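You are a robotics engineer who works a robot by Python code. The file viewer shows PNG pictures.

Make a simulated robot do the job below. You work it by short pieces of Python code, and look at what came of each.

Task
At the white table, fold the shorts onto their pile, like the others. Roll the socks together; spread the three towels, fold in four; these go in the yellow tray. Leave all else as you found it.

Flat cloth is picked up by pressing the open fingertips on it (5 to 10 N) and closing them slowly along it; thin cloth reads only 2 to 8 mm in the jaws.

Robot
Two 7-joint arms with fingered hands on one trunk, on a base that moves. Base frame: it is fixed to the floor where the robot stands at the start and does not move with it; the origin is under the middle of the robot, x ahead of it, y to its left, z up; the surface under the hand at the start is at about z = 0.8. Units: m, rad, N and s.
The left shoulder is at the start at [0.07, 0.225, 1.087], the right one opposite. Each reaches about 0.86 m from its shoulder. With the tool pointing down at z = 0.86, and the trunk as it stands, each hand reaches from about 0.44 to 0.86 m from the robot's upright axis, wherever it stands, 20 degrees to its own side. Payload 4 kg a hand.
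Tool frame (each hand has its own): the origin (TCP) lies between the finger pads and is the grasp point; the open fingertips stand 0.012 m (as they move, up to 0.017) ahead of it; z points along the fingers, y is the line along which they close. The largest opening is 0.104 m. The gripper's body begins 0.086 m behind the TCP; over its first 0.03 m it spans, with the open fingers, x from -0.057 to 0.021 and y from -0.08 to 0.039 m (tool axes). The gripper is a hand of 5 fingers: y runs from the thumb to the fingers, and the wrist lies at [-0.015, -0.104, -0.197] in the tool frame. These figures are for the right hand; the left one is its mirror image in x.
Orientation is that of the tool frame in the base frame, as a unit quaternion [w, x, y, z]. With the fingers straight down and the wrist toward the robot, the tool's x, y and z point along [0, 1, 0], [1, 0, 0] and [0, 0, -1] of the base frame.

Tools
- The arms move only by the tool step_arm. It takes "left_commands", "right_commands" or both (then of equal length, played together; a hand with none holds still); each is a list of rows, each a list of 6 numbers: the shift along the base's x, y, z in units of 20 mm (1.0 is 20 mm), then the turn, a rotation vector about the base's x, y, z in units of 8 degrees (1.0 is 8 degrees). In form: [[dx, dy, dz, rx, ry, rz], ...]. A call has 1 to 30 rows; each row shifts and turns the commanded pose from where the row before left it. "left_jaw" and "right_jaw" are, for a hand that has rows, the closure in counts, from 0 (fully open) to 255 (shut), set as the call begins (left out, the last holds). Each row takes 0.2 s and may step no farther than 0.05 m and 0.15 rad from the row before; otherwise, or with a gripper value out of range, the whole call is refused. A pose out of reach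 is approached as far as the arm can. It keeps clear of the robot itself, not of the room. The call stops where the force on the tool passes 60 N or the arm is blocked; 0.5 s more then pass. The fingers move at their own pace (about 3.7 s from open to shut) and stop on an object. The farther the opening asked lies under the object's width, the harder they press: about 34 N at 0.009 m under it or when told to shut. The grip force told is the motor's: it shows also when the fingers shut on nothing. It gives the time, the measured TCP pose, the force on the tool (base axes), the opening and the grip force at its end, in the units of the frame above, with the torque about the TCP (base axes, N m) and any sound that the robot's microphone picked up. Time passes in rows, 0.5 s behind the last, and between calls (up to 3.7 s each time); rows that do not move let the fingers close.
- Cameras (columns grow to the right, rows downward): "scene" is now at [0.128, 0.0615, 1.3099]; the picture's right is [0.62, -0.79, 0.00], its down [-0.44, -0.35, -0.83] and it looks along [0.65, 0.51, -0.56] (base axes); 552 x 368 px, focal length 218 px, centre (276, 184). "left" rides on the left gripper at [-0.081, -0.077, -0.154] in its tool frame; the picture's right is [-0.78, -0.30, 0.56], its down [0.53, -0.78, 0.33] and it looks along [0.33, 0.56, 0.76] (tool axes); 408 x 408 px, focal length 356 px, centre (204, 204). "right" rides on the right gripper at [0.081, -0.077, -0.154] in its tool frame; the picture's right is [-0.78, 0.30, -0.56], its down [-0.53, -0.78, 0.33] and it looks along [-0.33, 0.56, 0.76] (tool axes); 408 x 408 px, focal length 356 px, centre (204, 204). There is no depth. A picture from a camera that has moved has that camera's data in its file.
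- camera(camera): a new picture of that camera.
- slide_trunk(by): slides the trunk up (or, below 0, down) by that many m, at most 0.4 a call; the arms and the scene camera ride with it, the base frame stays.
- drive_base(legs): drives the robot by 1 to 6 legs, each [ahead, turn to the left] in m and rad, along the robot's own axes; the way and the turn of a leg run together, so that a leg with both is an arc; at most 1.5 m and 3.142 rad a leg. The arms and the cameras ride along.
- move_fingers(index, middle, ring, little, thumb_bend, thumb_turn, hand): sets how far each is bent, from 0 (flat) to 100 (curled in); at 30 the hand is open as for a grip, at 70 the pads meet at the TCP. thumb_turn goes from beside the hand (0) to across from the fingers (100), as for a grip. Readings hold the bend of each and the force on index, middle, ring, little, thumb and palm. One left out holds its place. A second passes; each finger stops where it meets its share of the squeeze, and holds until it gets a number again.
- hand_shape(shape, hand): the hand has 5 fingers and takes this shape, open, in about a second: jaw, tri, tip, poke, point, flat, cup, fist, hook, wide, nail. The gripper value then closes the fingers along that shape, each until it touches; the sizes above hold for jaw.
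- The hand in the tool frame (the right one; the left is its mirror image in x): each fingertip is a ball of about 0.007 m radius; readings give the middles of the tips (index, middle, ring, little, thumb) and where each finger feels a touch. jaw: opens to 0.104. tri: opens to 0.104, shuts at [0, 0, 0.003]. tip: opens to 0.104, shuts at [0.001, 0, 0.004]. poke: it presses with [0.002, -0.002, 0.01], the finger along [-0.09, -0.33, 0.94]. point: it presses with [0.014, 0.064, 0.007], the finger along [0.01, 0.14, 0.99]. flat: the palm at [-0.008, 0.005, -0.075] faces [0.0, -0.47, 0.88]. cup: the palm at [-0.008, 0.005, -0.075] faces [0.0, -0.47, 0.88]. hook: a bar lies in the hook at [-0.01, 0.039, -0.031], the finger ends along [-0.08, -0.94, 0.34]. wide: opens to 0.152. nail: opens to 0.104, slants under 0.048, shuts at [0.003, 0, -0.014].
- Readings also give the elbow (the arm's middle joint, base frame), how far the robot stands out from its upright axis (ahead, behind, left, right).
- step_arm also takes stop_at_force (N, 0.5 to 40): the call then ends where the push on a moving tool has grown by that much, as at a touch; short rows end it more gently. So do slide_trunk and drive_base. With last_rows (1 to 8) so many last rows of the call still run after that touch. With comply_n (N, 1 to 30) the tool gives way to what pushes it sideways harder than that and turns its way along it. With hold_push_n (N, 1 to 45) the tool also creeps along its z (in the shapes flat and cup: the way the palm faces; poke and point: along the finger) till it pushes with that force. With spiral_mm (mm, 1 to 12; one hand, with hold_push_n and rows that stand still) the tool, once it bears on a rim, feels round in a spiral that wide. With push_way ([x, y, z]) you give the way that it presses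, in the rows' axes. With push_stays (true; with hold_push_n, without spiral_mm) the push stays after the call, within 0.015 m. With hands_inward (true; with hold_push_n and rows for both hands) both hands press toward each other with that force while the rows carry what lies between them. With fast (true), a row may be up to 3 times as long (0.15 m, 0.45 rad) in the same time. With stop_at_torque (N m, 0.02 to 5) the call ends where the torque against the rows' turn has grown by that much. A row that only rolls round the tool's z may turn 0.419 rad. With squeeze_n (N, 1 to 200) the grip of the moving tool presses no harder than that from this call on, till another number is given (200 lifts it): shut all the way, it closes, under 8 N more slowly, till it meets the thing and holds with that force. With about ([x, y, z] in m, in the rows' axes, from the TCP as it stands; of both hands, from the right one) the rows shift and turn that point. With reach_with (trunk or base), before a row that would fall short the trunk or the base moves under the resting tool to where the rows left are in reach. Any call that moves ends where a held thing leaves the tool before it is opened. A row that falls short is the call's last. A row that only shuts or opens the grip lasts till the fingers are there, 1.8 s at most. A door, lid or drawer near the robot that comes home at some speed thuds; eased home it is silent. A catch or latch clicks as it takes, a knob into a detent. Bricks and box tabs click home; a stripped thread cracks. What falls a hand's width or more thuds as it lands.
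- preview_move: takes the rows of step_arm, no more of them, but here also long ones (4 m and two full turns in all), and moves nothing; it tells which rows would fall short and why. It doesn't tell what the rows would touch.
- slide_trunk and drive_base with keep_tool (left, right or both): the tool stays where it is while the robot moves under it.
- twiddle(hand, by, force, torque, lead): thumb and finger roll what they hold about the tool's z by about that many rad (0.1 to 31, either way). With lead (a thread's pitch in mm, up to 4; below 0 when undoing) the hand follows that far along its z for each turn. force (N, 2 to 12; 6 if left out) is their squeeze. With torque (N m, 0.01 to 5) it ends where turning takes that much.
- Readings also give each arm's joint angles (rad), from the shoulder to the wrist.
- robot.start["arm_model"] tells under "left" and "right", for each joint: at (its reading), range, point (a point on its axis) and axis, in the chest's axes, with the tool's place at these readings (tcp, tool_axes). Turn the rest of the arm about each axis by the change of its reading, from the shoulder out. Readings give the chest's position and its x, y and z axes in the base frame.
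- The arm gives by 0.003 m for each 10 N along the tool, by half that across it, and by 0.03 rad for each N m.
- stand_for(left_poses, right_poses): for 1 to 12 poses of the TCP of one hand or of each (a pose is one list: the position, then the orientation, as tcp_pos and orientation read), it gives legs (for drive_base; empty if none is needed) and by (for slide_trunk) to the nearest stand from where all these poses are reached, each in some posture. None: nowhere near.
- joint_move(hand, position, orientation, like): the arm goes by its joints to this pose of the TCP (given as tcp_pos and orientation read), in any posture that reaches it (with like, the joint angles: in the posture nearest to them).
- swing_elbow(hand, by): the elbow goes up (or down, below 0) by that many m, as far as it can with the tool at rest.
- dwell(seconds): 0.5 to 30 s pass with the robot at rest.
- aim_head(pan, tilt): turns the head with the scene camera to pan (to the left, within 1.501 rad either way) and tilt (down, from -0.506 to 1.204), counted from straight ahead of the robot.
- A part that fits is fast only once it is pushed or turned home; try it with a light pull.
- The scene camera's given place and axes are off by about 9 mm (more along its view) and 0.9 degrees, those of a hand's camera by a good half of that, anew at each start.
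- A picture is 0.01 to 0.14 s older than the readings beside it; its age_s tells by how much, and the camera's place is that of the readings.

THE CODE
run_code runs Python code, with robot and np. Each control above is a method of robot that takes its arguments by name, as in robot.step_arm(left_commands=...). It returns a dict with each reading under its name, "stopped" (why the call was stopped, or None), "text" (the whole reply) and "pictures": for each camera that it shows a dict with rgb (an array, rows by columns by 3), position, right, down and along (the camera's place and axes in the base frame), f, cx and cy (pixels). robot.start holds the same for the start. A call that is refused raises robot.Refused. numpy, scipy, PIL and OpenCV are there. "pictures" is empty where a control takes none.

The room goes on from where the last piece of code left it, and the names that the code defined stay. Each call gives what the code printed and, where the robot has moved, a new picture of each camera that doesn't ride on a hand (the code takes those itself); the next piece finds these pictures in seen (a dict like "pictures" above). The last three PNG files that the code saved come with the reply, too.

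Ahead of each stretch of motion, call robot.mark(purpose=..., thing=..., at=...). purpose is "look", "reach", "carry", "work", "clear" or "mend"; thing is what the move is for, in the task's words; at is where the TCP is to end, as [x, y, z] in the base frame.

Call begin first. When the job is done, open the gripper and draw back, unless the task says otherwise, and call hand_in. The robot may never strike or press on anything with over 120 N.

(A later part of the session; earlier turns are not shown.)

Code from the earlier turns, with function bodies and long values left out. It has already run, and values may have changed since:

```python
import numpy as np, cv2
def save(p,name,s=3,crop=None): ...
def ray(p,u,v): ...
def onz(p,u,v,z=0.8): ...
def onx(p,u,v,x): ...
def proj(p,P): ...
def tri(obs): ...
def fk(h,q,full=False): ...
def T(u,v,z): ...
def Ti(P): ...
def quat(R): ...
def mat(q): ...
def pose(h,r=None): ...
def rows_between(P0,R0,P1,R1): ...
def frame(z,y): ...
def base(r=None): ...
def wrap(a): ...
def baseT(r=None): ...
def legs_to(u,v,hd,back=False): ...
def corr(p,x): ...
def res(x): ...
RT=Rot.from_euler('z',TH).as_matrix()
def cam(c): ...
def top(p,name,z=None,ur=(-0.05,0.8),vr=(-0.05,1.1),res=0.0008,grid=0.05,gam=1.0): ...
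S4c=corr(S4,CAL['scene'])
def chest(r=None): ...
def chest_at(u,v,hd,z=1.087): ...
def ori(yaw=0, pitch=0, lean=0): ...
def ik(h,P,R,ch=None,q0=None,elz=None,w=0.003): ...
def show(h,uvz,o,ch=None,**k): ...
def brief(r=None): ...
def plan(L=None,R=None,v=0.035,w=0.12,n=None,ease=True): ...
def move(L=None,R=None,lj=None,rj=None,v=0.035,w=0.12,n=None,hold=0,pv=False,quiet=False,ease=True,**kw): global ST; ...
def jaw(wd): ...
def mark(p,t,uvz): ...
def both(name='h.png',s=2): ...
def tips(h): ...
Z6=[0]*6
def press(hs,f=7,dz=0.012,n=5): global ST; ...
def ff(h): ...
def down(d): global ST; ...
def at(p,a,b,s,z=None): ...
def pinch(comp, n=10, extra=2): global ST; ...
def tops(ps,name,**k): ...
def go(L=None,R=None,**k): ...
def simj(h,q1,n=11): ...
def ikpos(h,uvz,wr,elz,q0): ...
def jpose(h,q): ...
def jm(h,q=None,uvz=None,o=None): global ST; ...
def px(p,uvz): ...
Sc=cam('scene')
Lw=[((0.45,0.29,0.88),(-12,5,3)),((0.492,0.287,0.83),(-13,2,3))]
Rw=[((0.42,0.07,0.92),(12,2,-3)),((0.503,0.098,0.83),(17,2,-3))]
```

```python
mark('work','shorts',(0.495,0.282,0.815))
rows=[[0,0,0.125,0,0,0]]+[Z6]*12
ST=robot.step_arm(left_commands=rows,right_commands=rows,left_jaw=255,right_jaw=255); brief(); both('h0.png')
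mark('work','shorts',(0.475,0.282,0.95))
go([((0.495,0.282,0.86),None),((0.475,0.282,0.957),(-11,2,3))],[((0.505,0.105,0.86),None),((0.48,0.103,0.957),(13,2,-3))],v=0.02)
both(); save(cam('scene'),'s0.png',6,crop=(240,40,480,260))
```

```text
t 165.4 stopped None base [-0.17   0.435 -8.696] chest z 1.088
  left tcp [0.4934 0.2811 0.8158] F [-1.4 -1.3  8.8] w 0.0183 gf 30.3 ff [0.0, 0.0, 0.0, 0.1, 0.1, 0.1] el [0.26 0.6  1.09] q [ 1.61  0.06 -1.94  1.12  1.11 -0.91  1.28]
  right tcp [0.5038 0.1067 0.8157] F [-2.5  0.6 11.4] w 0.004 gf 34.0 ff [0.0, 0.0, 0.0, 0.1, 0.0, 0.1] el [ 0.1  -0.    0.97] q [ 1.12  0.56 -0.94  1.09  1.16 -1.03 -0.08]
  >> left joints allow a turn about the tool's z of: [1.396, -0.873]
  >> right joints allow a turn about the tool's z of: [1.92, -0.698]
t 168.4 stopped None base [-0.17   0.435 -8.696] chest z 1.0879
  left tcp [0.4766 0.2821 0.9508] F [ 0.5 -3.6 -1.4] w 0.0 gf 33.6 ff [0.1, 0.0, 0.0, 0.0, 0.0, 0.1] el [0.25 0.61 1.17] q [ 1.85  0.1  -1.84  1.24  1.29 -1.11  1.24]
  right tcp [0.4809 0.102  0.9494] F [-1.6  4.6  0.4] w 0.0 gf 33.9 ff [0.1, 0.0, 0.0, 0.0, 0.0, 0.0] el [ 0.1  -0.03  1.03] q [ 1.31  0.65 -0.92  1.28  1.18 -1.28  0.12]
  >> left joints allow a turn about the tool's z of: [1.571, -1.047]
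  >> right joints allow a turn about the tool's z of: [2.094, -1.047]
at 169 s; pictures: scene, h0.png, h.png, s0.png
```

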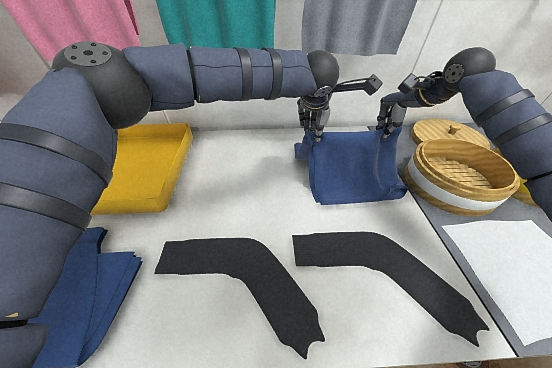

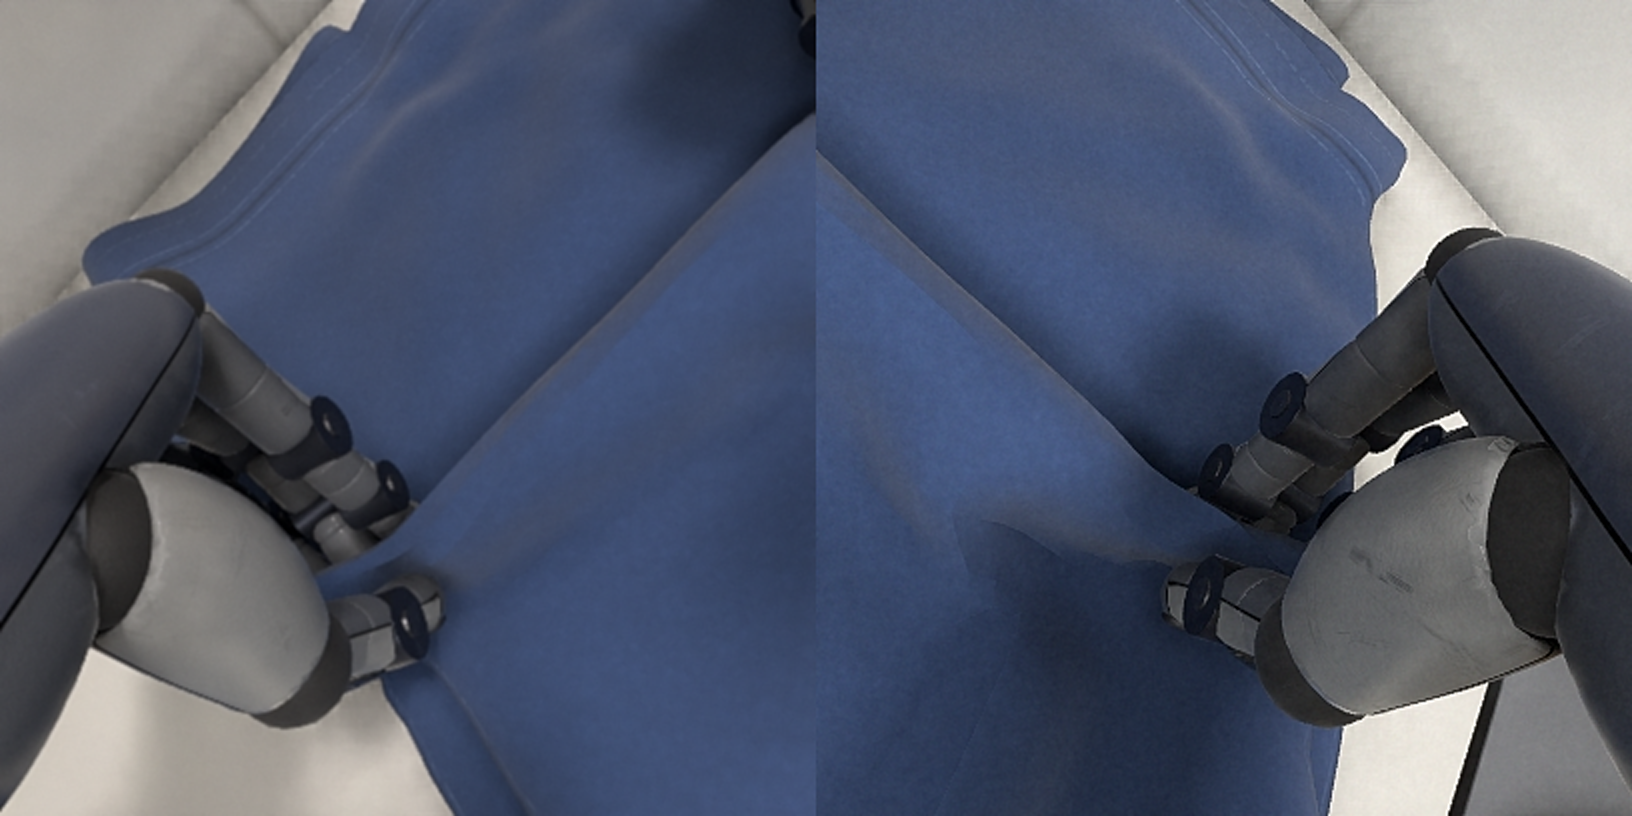

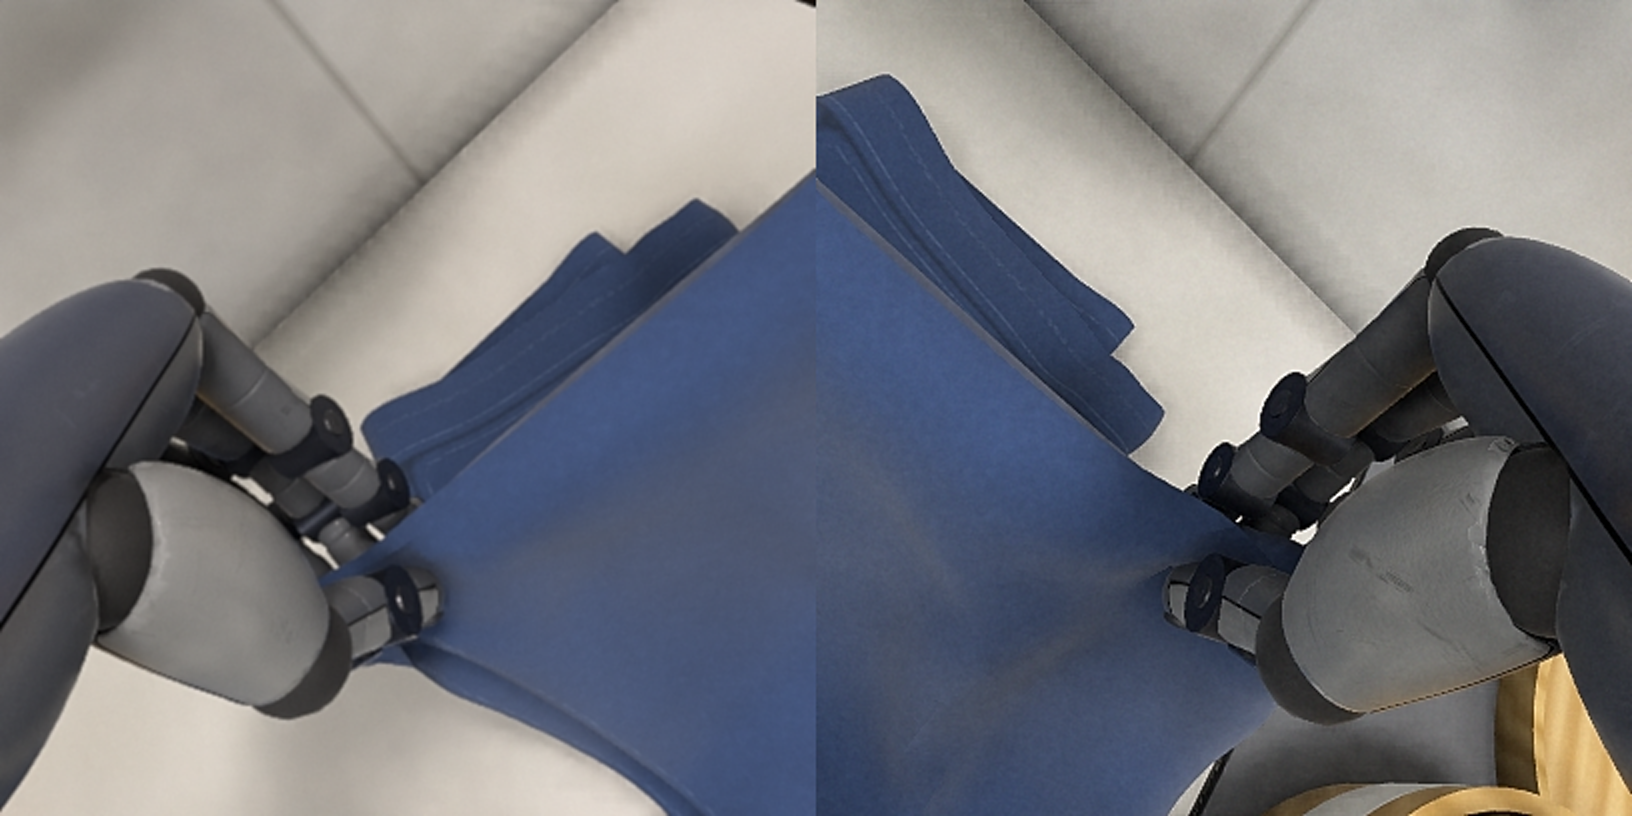

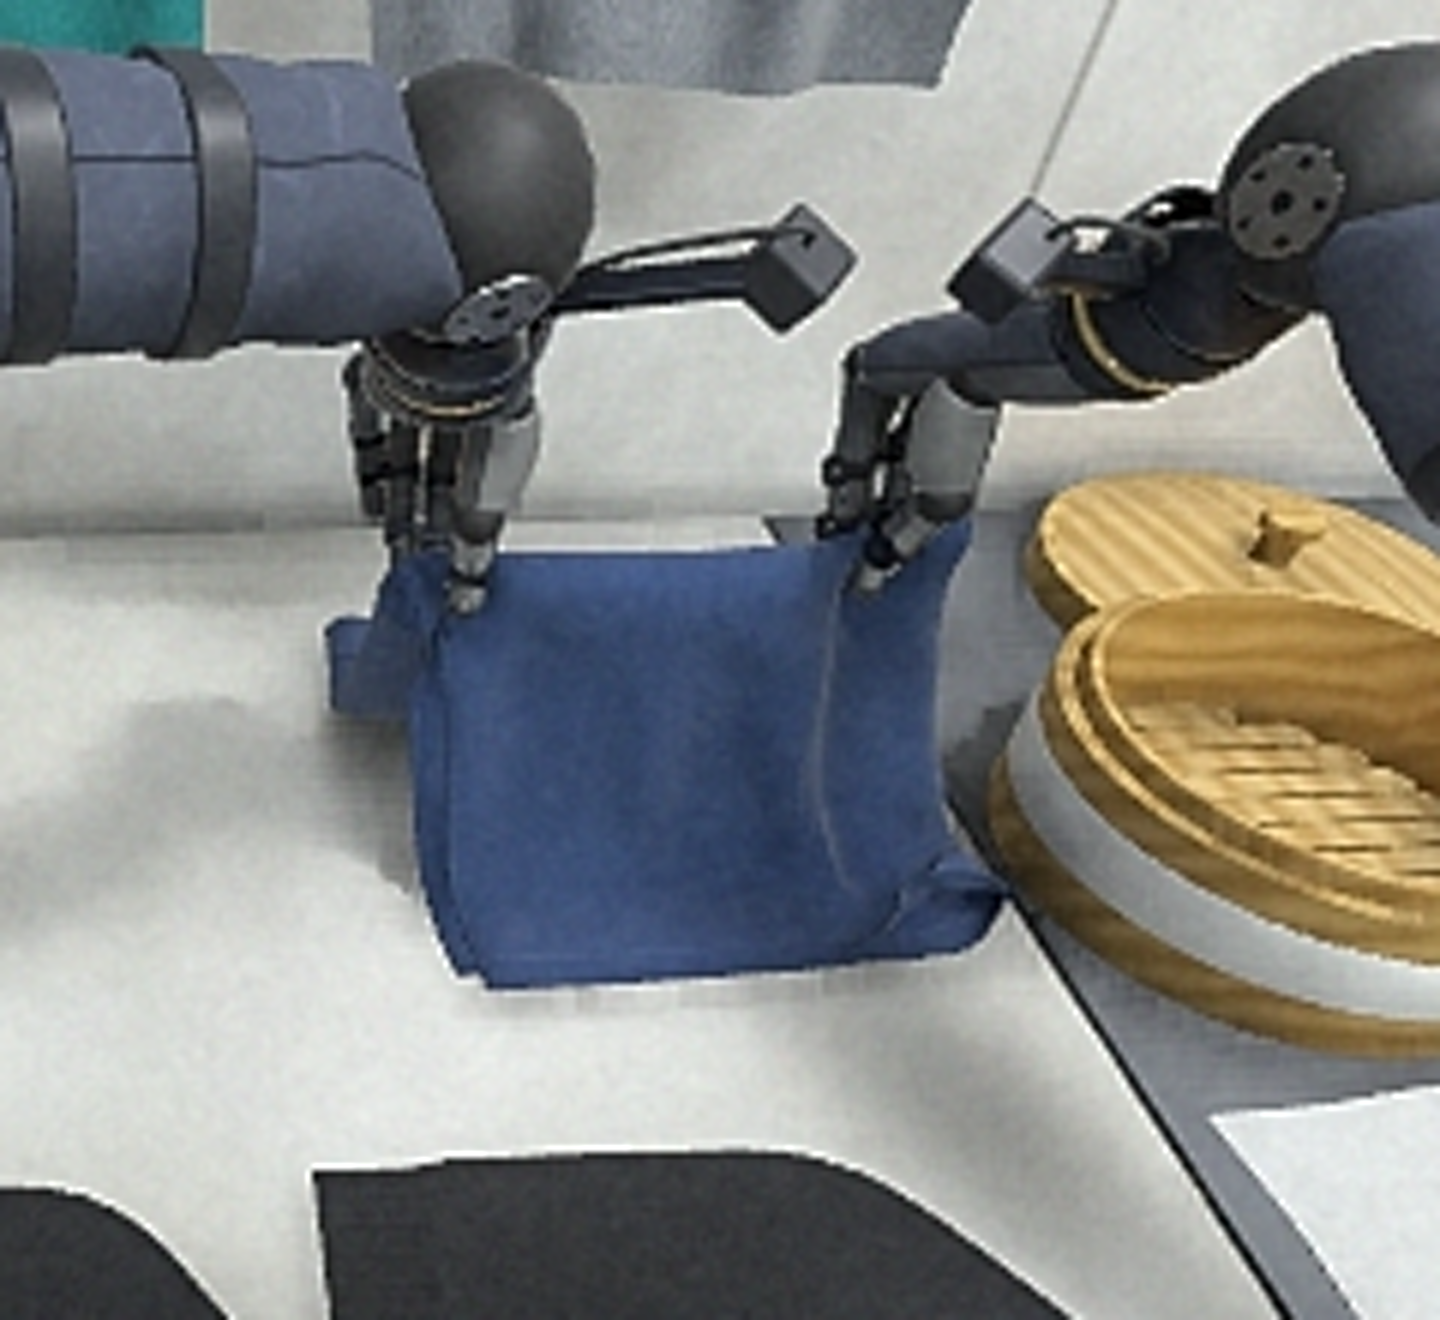

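```python
mark('carry','shorts',(0.35,0.36,1.10))
go([((0.445,0.30,1.03),(-11,6,3)),((0.37,0.44,1.10),(-19,12,3))],[((0.447,0.123,1.03),(13,6,-3)),((0.345,0.266,1.10),(4,12,-3))],v=0.03)
legs=legs_to(-0.45,0.885,0,back=True); print(legs)
mark('carry','shorts',(0.08,0.885,1.10))
ST=robot.drive_base(legs=legs); brief()
both(); Sc=cam('scene'); save(Sc,'s0.png',3)
```

```text
t 171.3 stopped None base [-0.17   0.435 -8.696] chest z 1.0867
  left tcp [0.37   0.4409 1.0995] F [-0.3 -0.7 -0.7] w 0.0 gf 33.7 ff [0.0, 0.1, 0.0, 0.1, 0.0, 0.1] el [0.18 0.81 1.23] q [ 2.19  0.71 -1.7   1.98  1.35 -1.23  1.21]
  right tcp [0.345  0.2655 1.0999] F [1.  0.6 0.9] w 0.0 gf 34.2 ff [0.1, 0.0, 0.0, 0.0, 0.0, 0.0] el [ 0.12 -0.01  1.09] q [ 1.55  0.58 -0.92  1.97  1.04 -1.72  0.96]
  >> left joints allow a turn about the tool's z of: [3.491, -2.618]
  >> right joints allow a turn about the tool's z of: [2.618, -3.491]
[[0, -0.8625358059656847], [-0.5302354416959033, 0], [0, 1.0143101549201692]]
t 180.1 stopped None base [-0.451  0.903 -1.076] chest z 1.0853
  left tcp [0.0868 0.9821 1.0986] F [-0.7 -0.5 -0.9] w 0.0 gf 33.4 ff [0.0, 0.1, 0.0, 0.0, 0.1, 0.1] el [-0.16  1.32  1.24] q [ 2.2   0.72 -1.69  2.    1.36 -1.25  1.23]
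  right tcp [0.0854 0.8048 1.099 ] F [-1.5  1.4  0.7] w 0.0 gf 33.7 ff [0.0, 0.0, 0.1, 0.0, 0.0, 0.0] el [-0.1   0.5   1.09] q [ 1.56  0.58 -0.9   1.99  1.06 -1.74  0.98]
at 182 s; pictures: scene, h.png, s0.png
```

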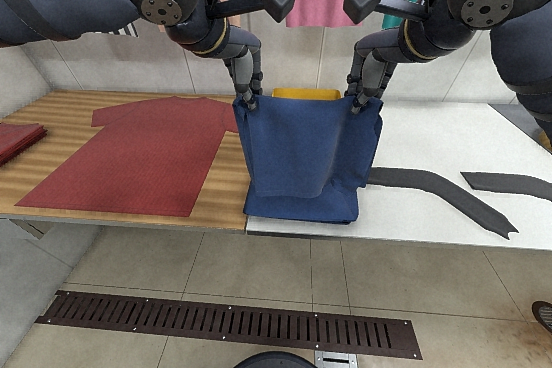

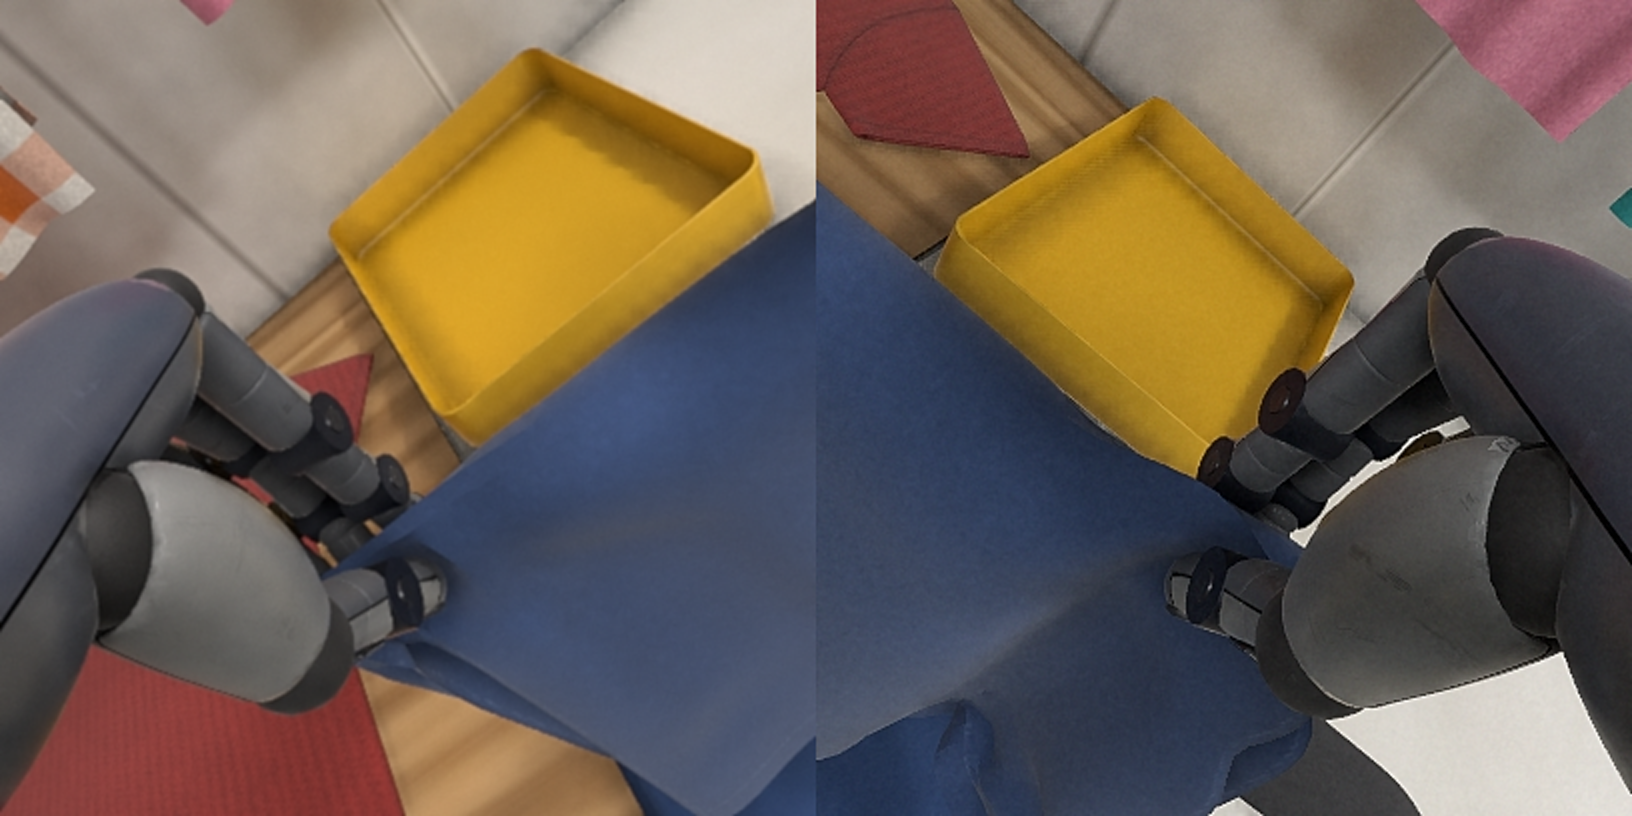

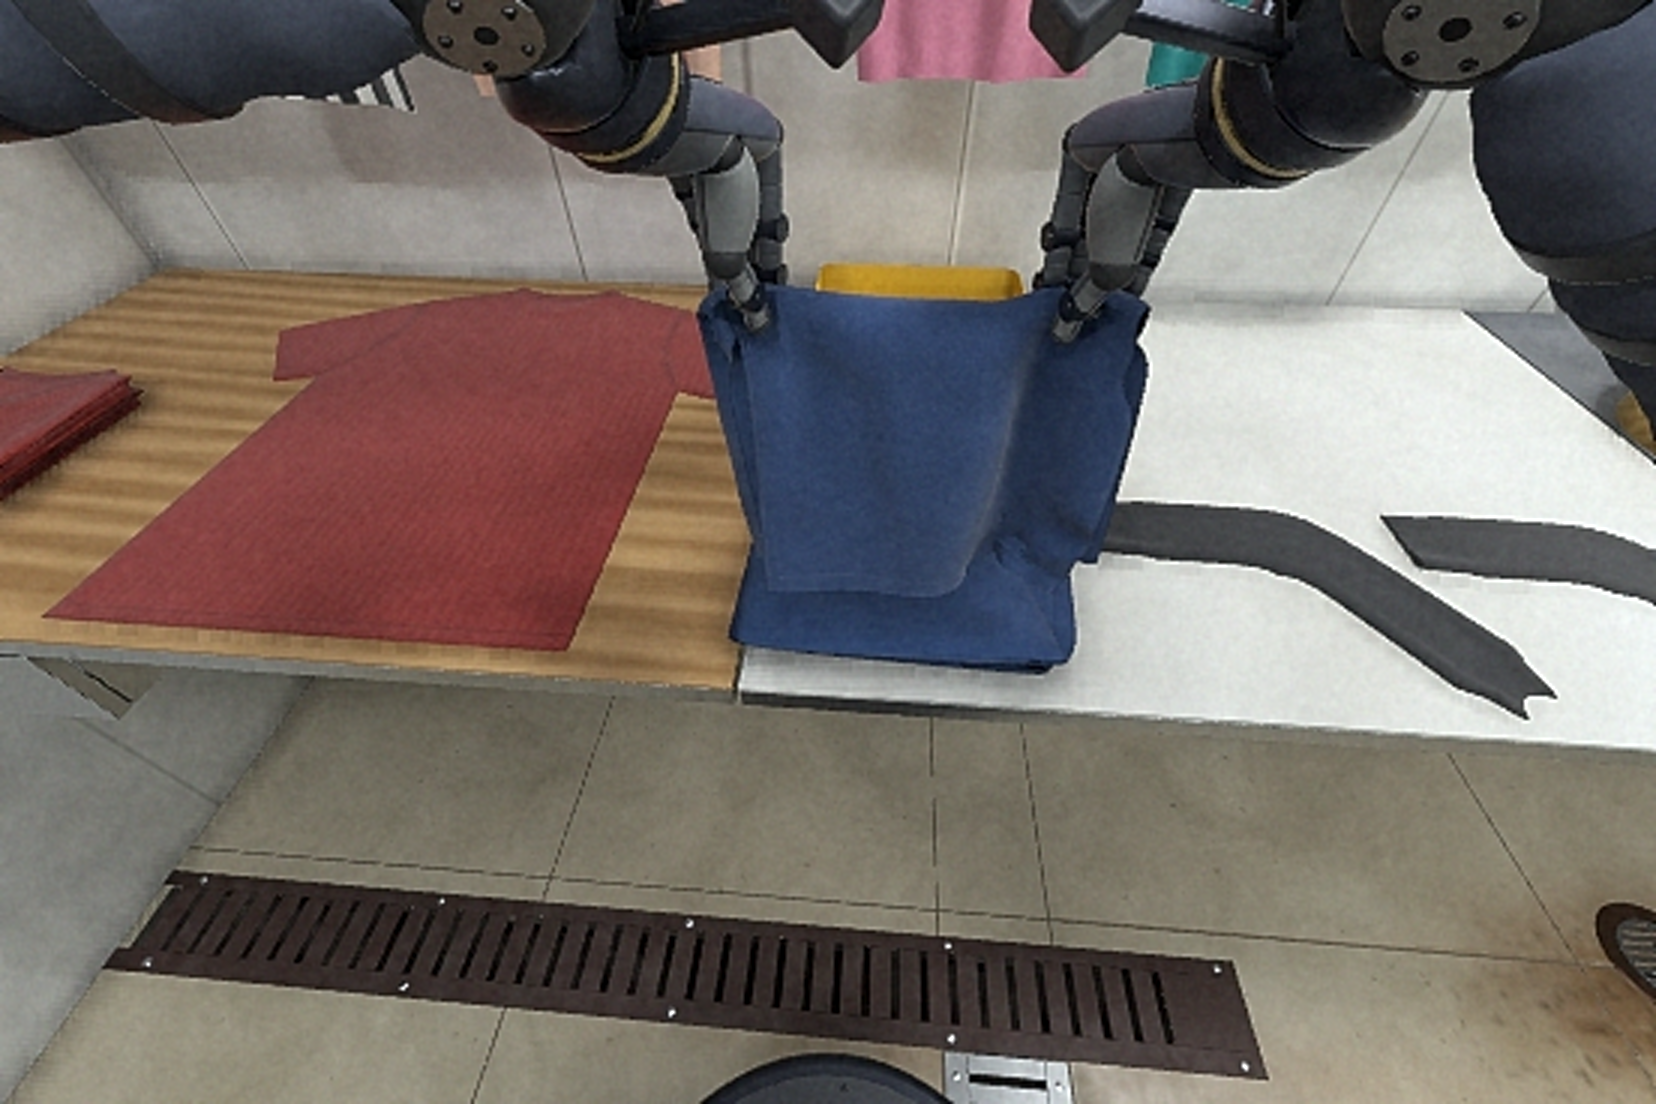

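```python
Lc,Rc=cam('left'),cam('right')
def tr(*o):
    X,e=tri([(p,a/s,b/s) for p,a,b,s in o]); return Ti(X).round(3),np.abs(e).max()
print('pile NL',tr((Sc,730,635,3),(S4c,76,780,3)))
print('pile NR',tr((Sc,1066,658,3),(S4c,432,863,3)))
print('tray FL',tr((Lc,330,230,2),(Rc,1155-816,97,2),(S4c,535,264,3)))
print('tray FR',tr((Lc,530,48,2),(Rc,1354-816,280,2),(S4c,750,283,3)))
print('tray NL',tr((Lc,447,413,2),(Rc,958-816,220,2),(S4c,368,442,3)))
print('tray NR',tr((Lc,755,150,2),(S4c,655,477,3)))
top(Sc,'t0.png',z=0.835,ur=(-0.05,0.45),vr=(0.6,1.15),res=0.0006,gam=0.7)
for a,b in [(700,305),(1148,305),(770,590),(950,595)]:
    o,d=ray(Sc,a/3,b/3); o=Ti(o); d=RT.T@d; print((o+d*(0.09-o[0])/d[0]).round(3))
```

```text
pile NL (array([0.034, 1.022, 0.825]), np.float64(0.3))
pile NR (array([0.026, 0.742, 0.832]), np.float64(0.5))
tray FL (array([0.718, 1.   , 0.854]), np.float64(1.4))
tray FR (array([0.711, 0.706, 0.858]), np.float64(0.5))
tray NL (array([0.358, 0.996, 0.859]), np.float64(2.7))
tray NR (array([0.359, 0.705, 0.861]), np.float64(0.7))
[0.09  1.022 1.092]
[0.09  0.754 1.102]
[0.09  0.996 0.822]
[0.09  0.833 0.829]
at 183 s; pictures: t0.png
```

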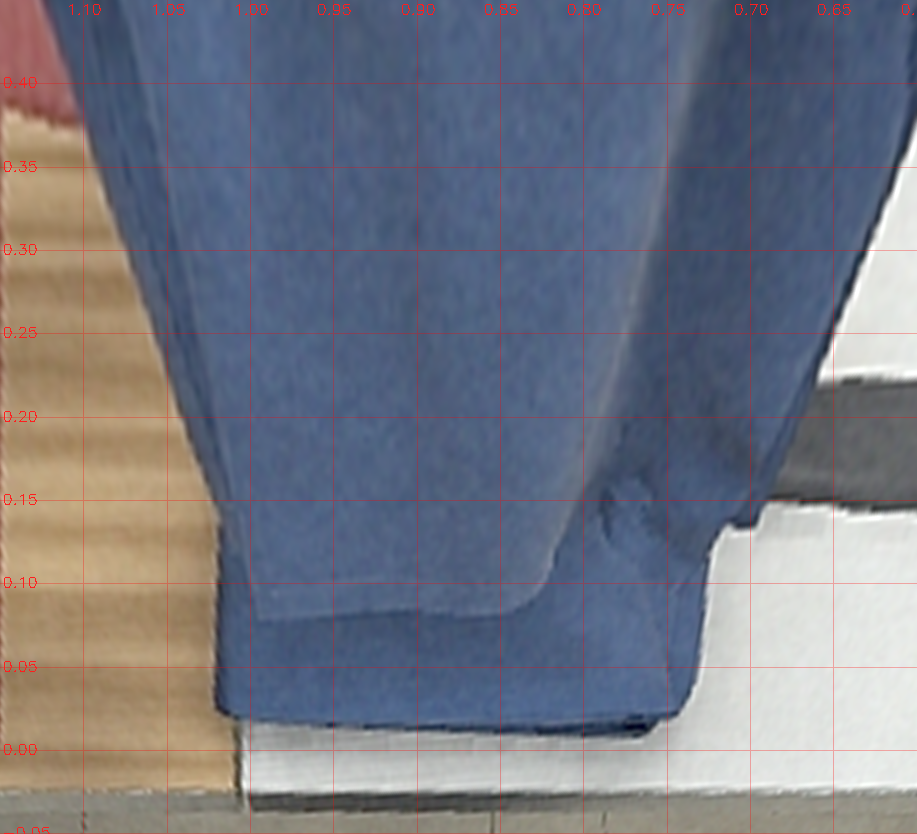

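```python
mark('carry','shorts',(0.265,0.977,1.065))
go([((0.19,0.978,1.10),(-11,28,3)),((0.265,0.977,1.075),(-11,42,3))],[((0.19,0.80,1.10),(11,28,-3)),((0.265,0.80,1.075),(11,42,-3))],v=0.025,w=0.09)
both(); Sc=cam('scene'); save(Sc,'s0.png',6,crop=(190,40,430,260))
```

```text
t 185.9 stopped None base [-0.451  0.903 -1.076] chest z 1.0844
  left tcp [0.2629 0.9765 1.0759] F [-1.4 -0.6 -0.3] w 0.0 gf 34.2 ff [0.0, 0.0, 0.0, 0.1, 0.0, 0.1] el [-0.11  1.3   1.16] q [ 1.88  0.64 -1.76  1.74  0.45 -0.9   1.52]
  right tcp [0.2626 0.7995 1.0764] F [1.8 2.6 0.9] w 0.0 gf 34.2 ff [0.0, 0.1, 0.0, 0.0, 0.1, 0.0] el [-0.1   0.51  1.02] q [ 1.31  0.56 -0.99  1.74  0.38 -1.05  0.94]
  >> left joints allow a turn about the tool's z of: [0.873, -2.443]
  >> right joints allow a turn about the tool's z of: [2.094, -3.316]
at 188 s; pictures: scene, h.png, s0.png
```

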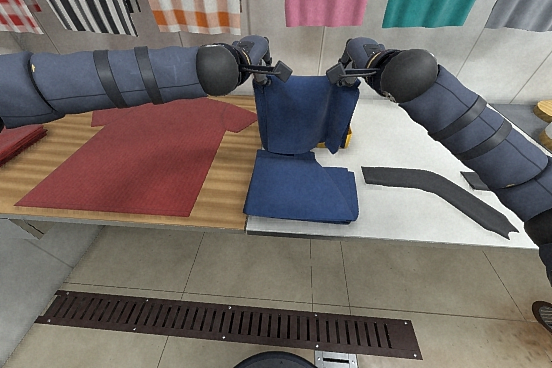

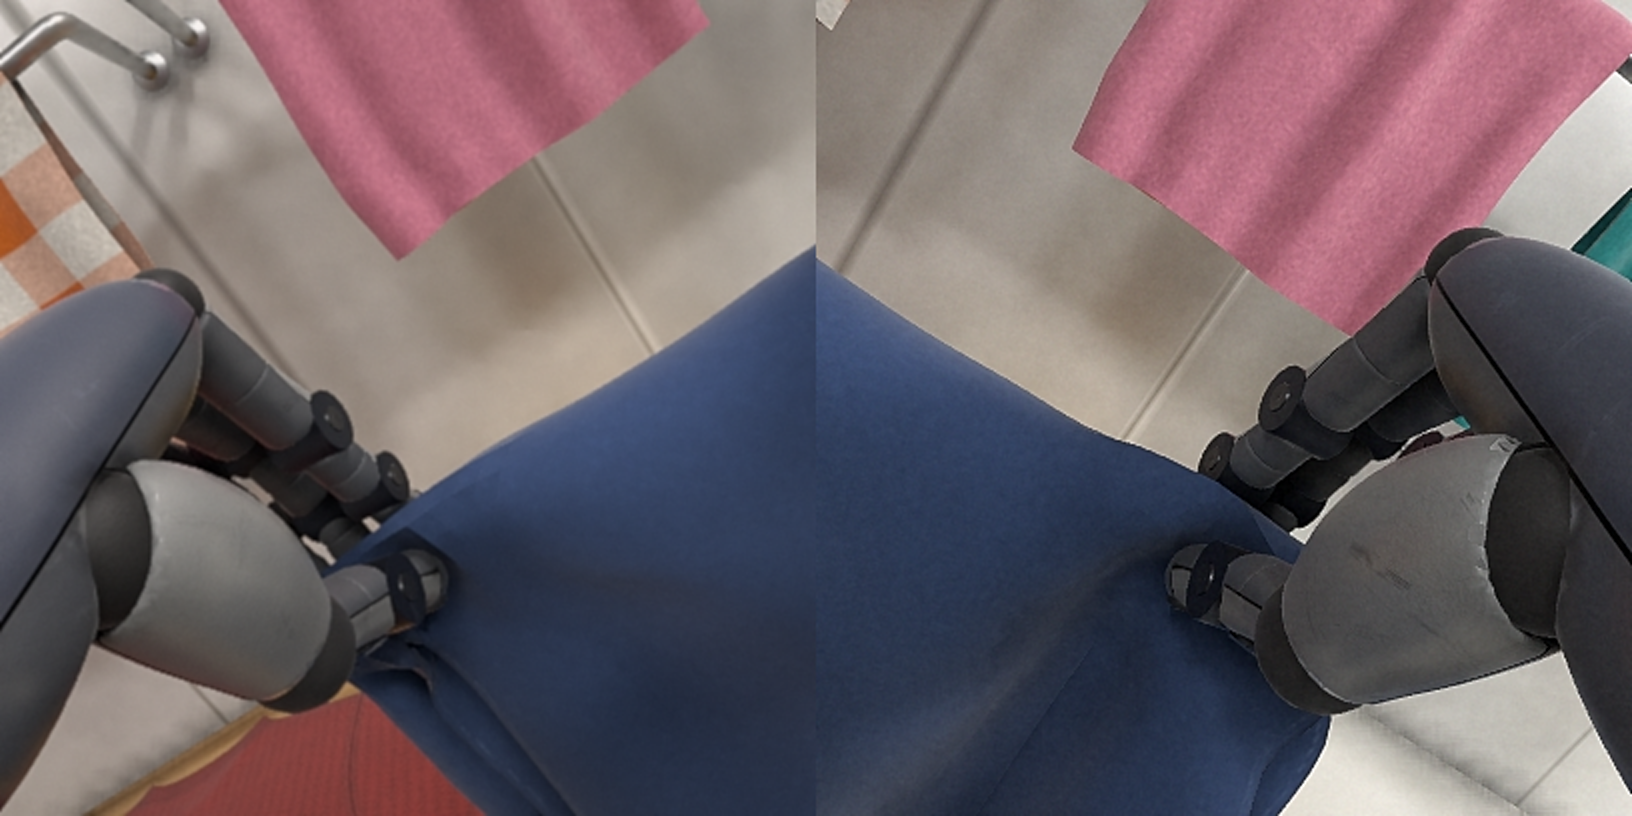

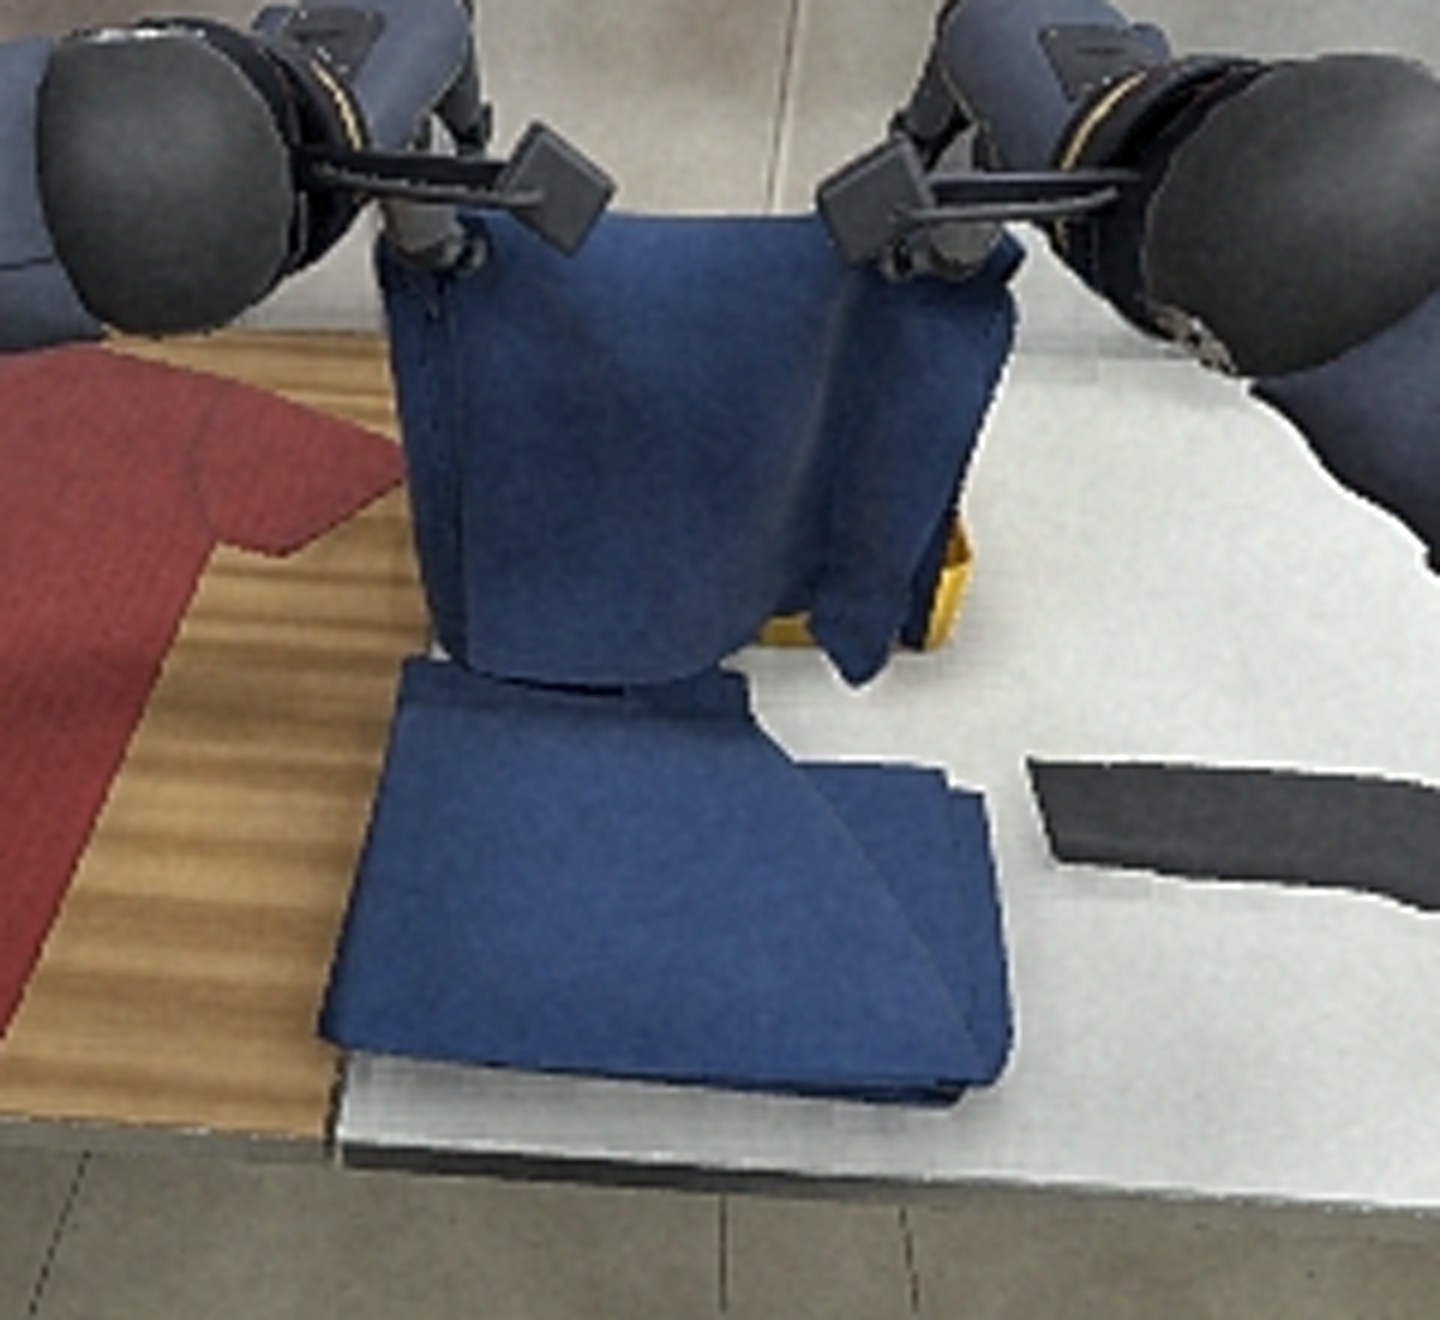

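```python
mark('carry','shorts',(0.13,0.977,0.95))
path=[(0.295,1.06,46),(0.285,1.035,48),(0.225,1.022,50),(0.175,0.99,50),(0.13,0.95,50)]
go([((u,0.977,z),(-11,p,3)) for u,z,p in path],[((u,0.80,z),(11,p,-3)) for u,z,p in path],v=0.016,w=0.09)
Sc=cam('scene'); save(Sc,'s0.png',6,crop=(190,40,430,260))
```

```text
t 192.5 stopped None base [-0.451  0.903 -1.076] chest z 1.0847
  left tcp [0.1301 0.9767 0.9506] F [-0.8 -1.8  1. ] w 0.0 gf 34.5 ff [0.0, 0.0, 0.1, 0.1, 0.0, 0.1] el [-0.12  1.34  1.07] q [ 1.52  0.77 -1.84  2.25 -0.23 -1.33  1.82]
  right tcp [0.1301 0.8001 0.9493] F [2.7 1.5 2.6] w 0.0 gf 34.8 ff [0.0, 0.1, 0.0, 0.0, 0.1, 0.0] el [-0.2   0.46  0.91] q [ 0.79  0.74 -1.01  2.25 -0.24 -1.1   1.24]
  >> left joints allow a turn about the tool's z of: [5.76, -1.047]
  >> right joints allow a turn about the tool's z of: [1.745, -1.571]
at 193 s; pictures: scene, s0.png
```

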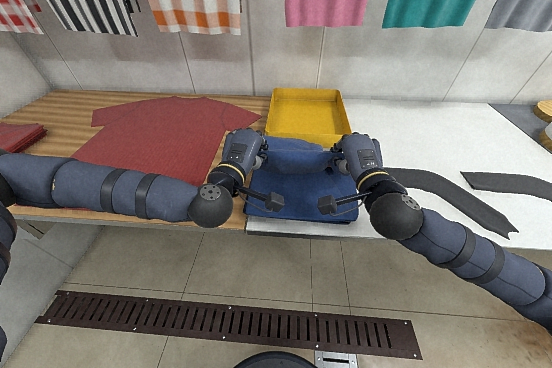

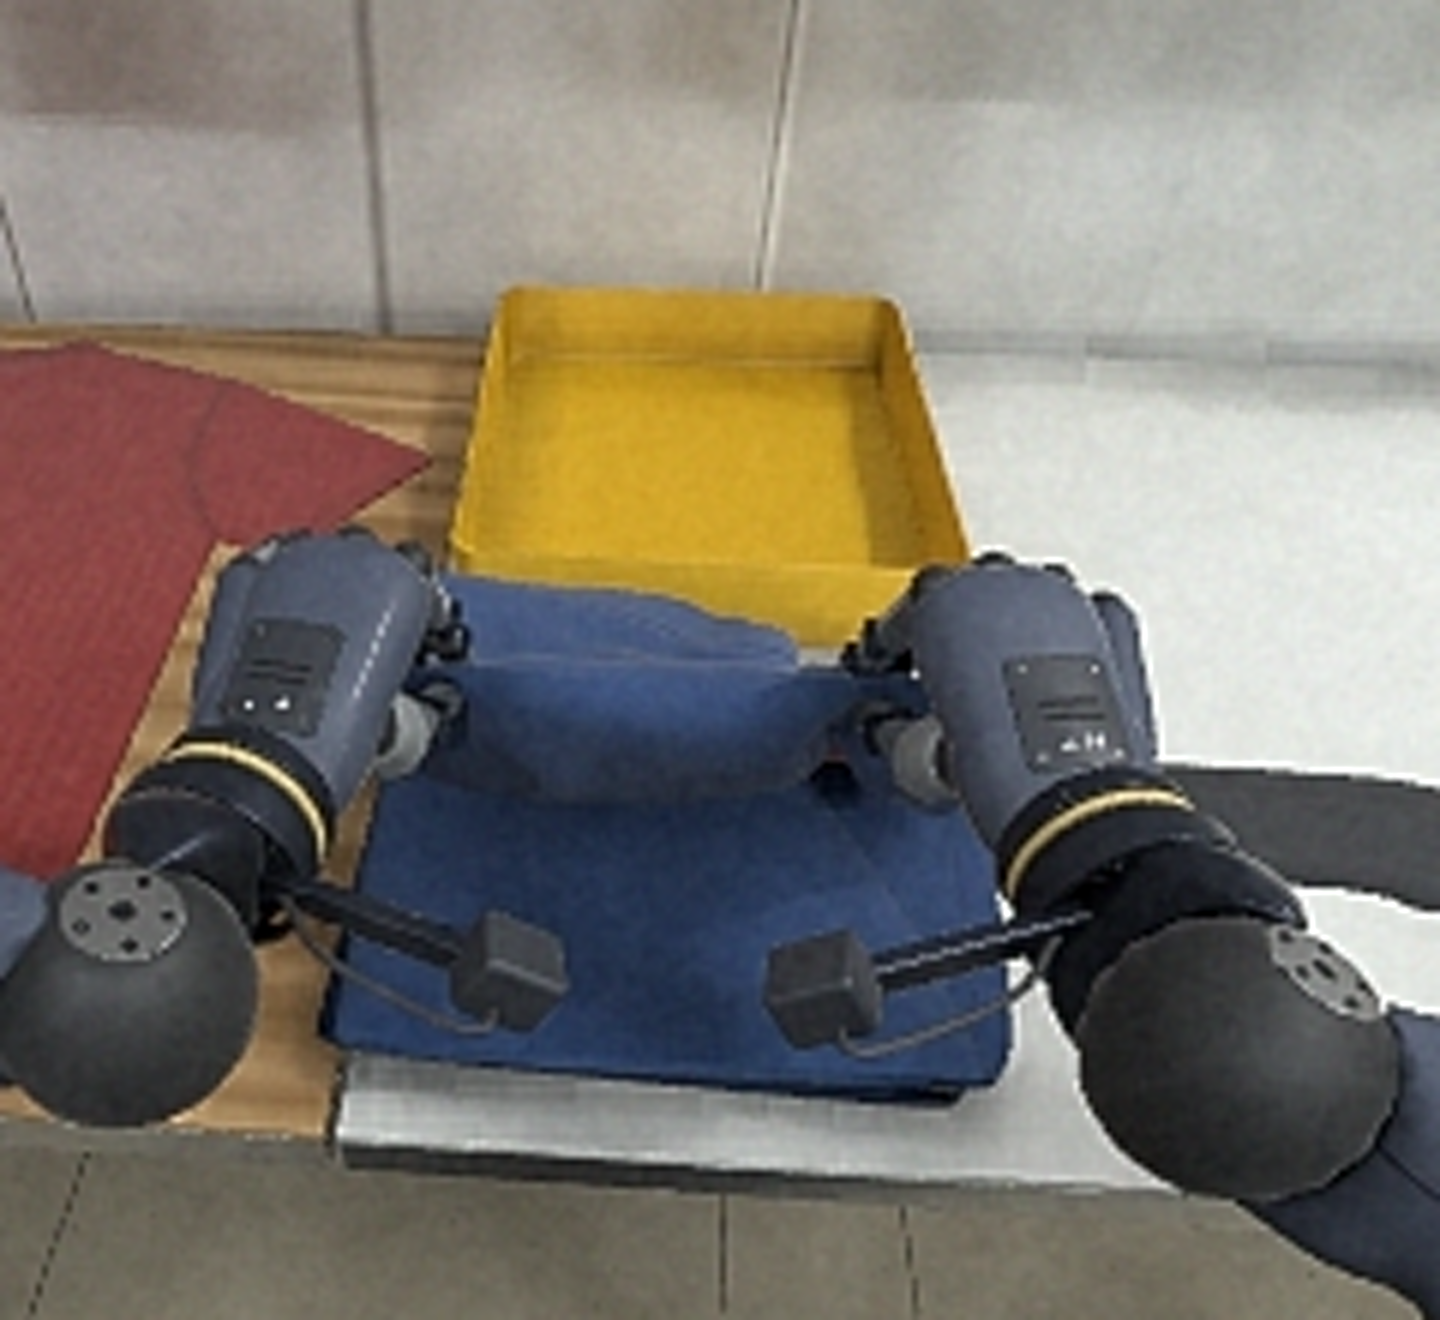

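```python
mark('carry','shorts',(0.05,0.977,0.87))
path=[(0.085,0.905,52),(0.05,0.872,55)]
go([((u,0.977,z),(-11,p,3)) for u,z,p in path],[((u,0.80,z),(11,p,-3)) for u,z,p in path],v=0.016,w=0.09)
Sc=cam('scene'); save(Sc,'s0.png',6,crop=(190,60,430,280)); both(); top(Sc,'t0.png',z=0.85,ur=(-0.05,0.45),vr=(0.6,1.15),res=0.0006,gam=0.7)
```

```text
t 195.7 stopped None base [-0.451  0.903 -1.076] chest z 1.0851
  left tcp [0.0495 0.9766 0.8724] F [0.1 0.4 2.4] w 0.0 gf 34.5 ff [0.0, 0.1, 0.1, 0.0, 0.0, 0.0] el [-0.13  1.33  0.99] q [ 1.24  0.74 -2.    2.34 -0.69 -1.58  1.89]
  right tcp [0.0501 0.8004 0.8719] F [1.  1.5 1.2] w 0.0 gf 34.1 ff [0.0, 0.1, 0.0, 0.0, 0.0, 0.0] el [-0.28  0.45  0.86] q [ 0.42  0.79 -1.1   2.34 -0.79 -1.07  1.46]
  >> left joints allow a turn about the tool's z of: [1.92, -1.745]
  >> right joints allow a turn about the tool's z of: [1.745, -2.094]
at 196 s; pictures: scene, s0.png, h.png, t0.png
```

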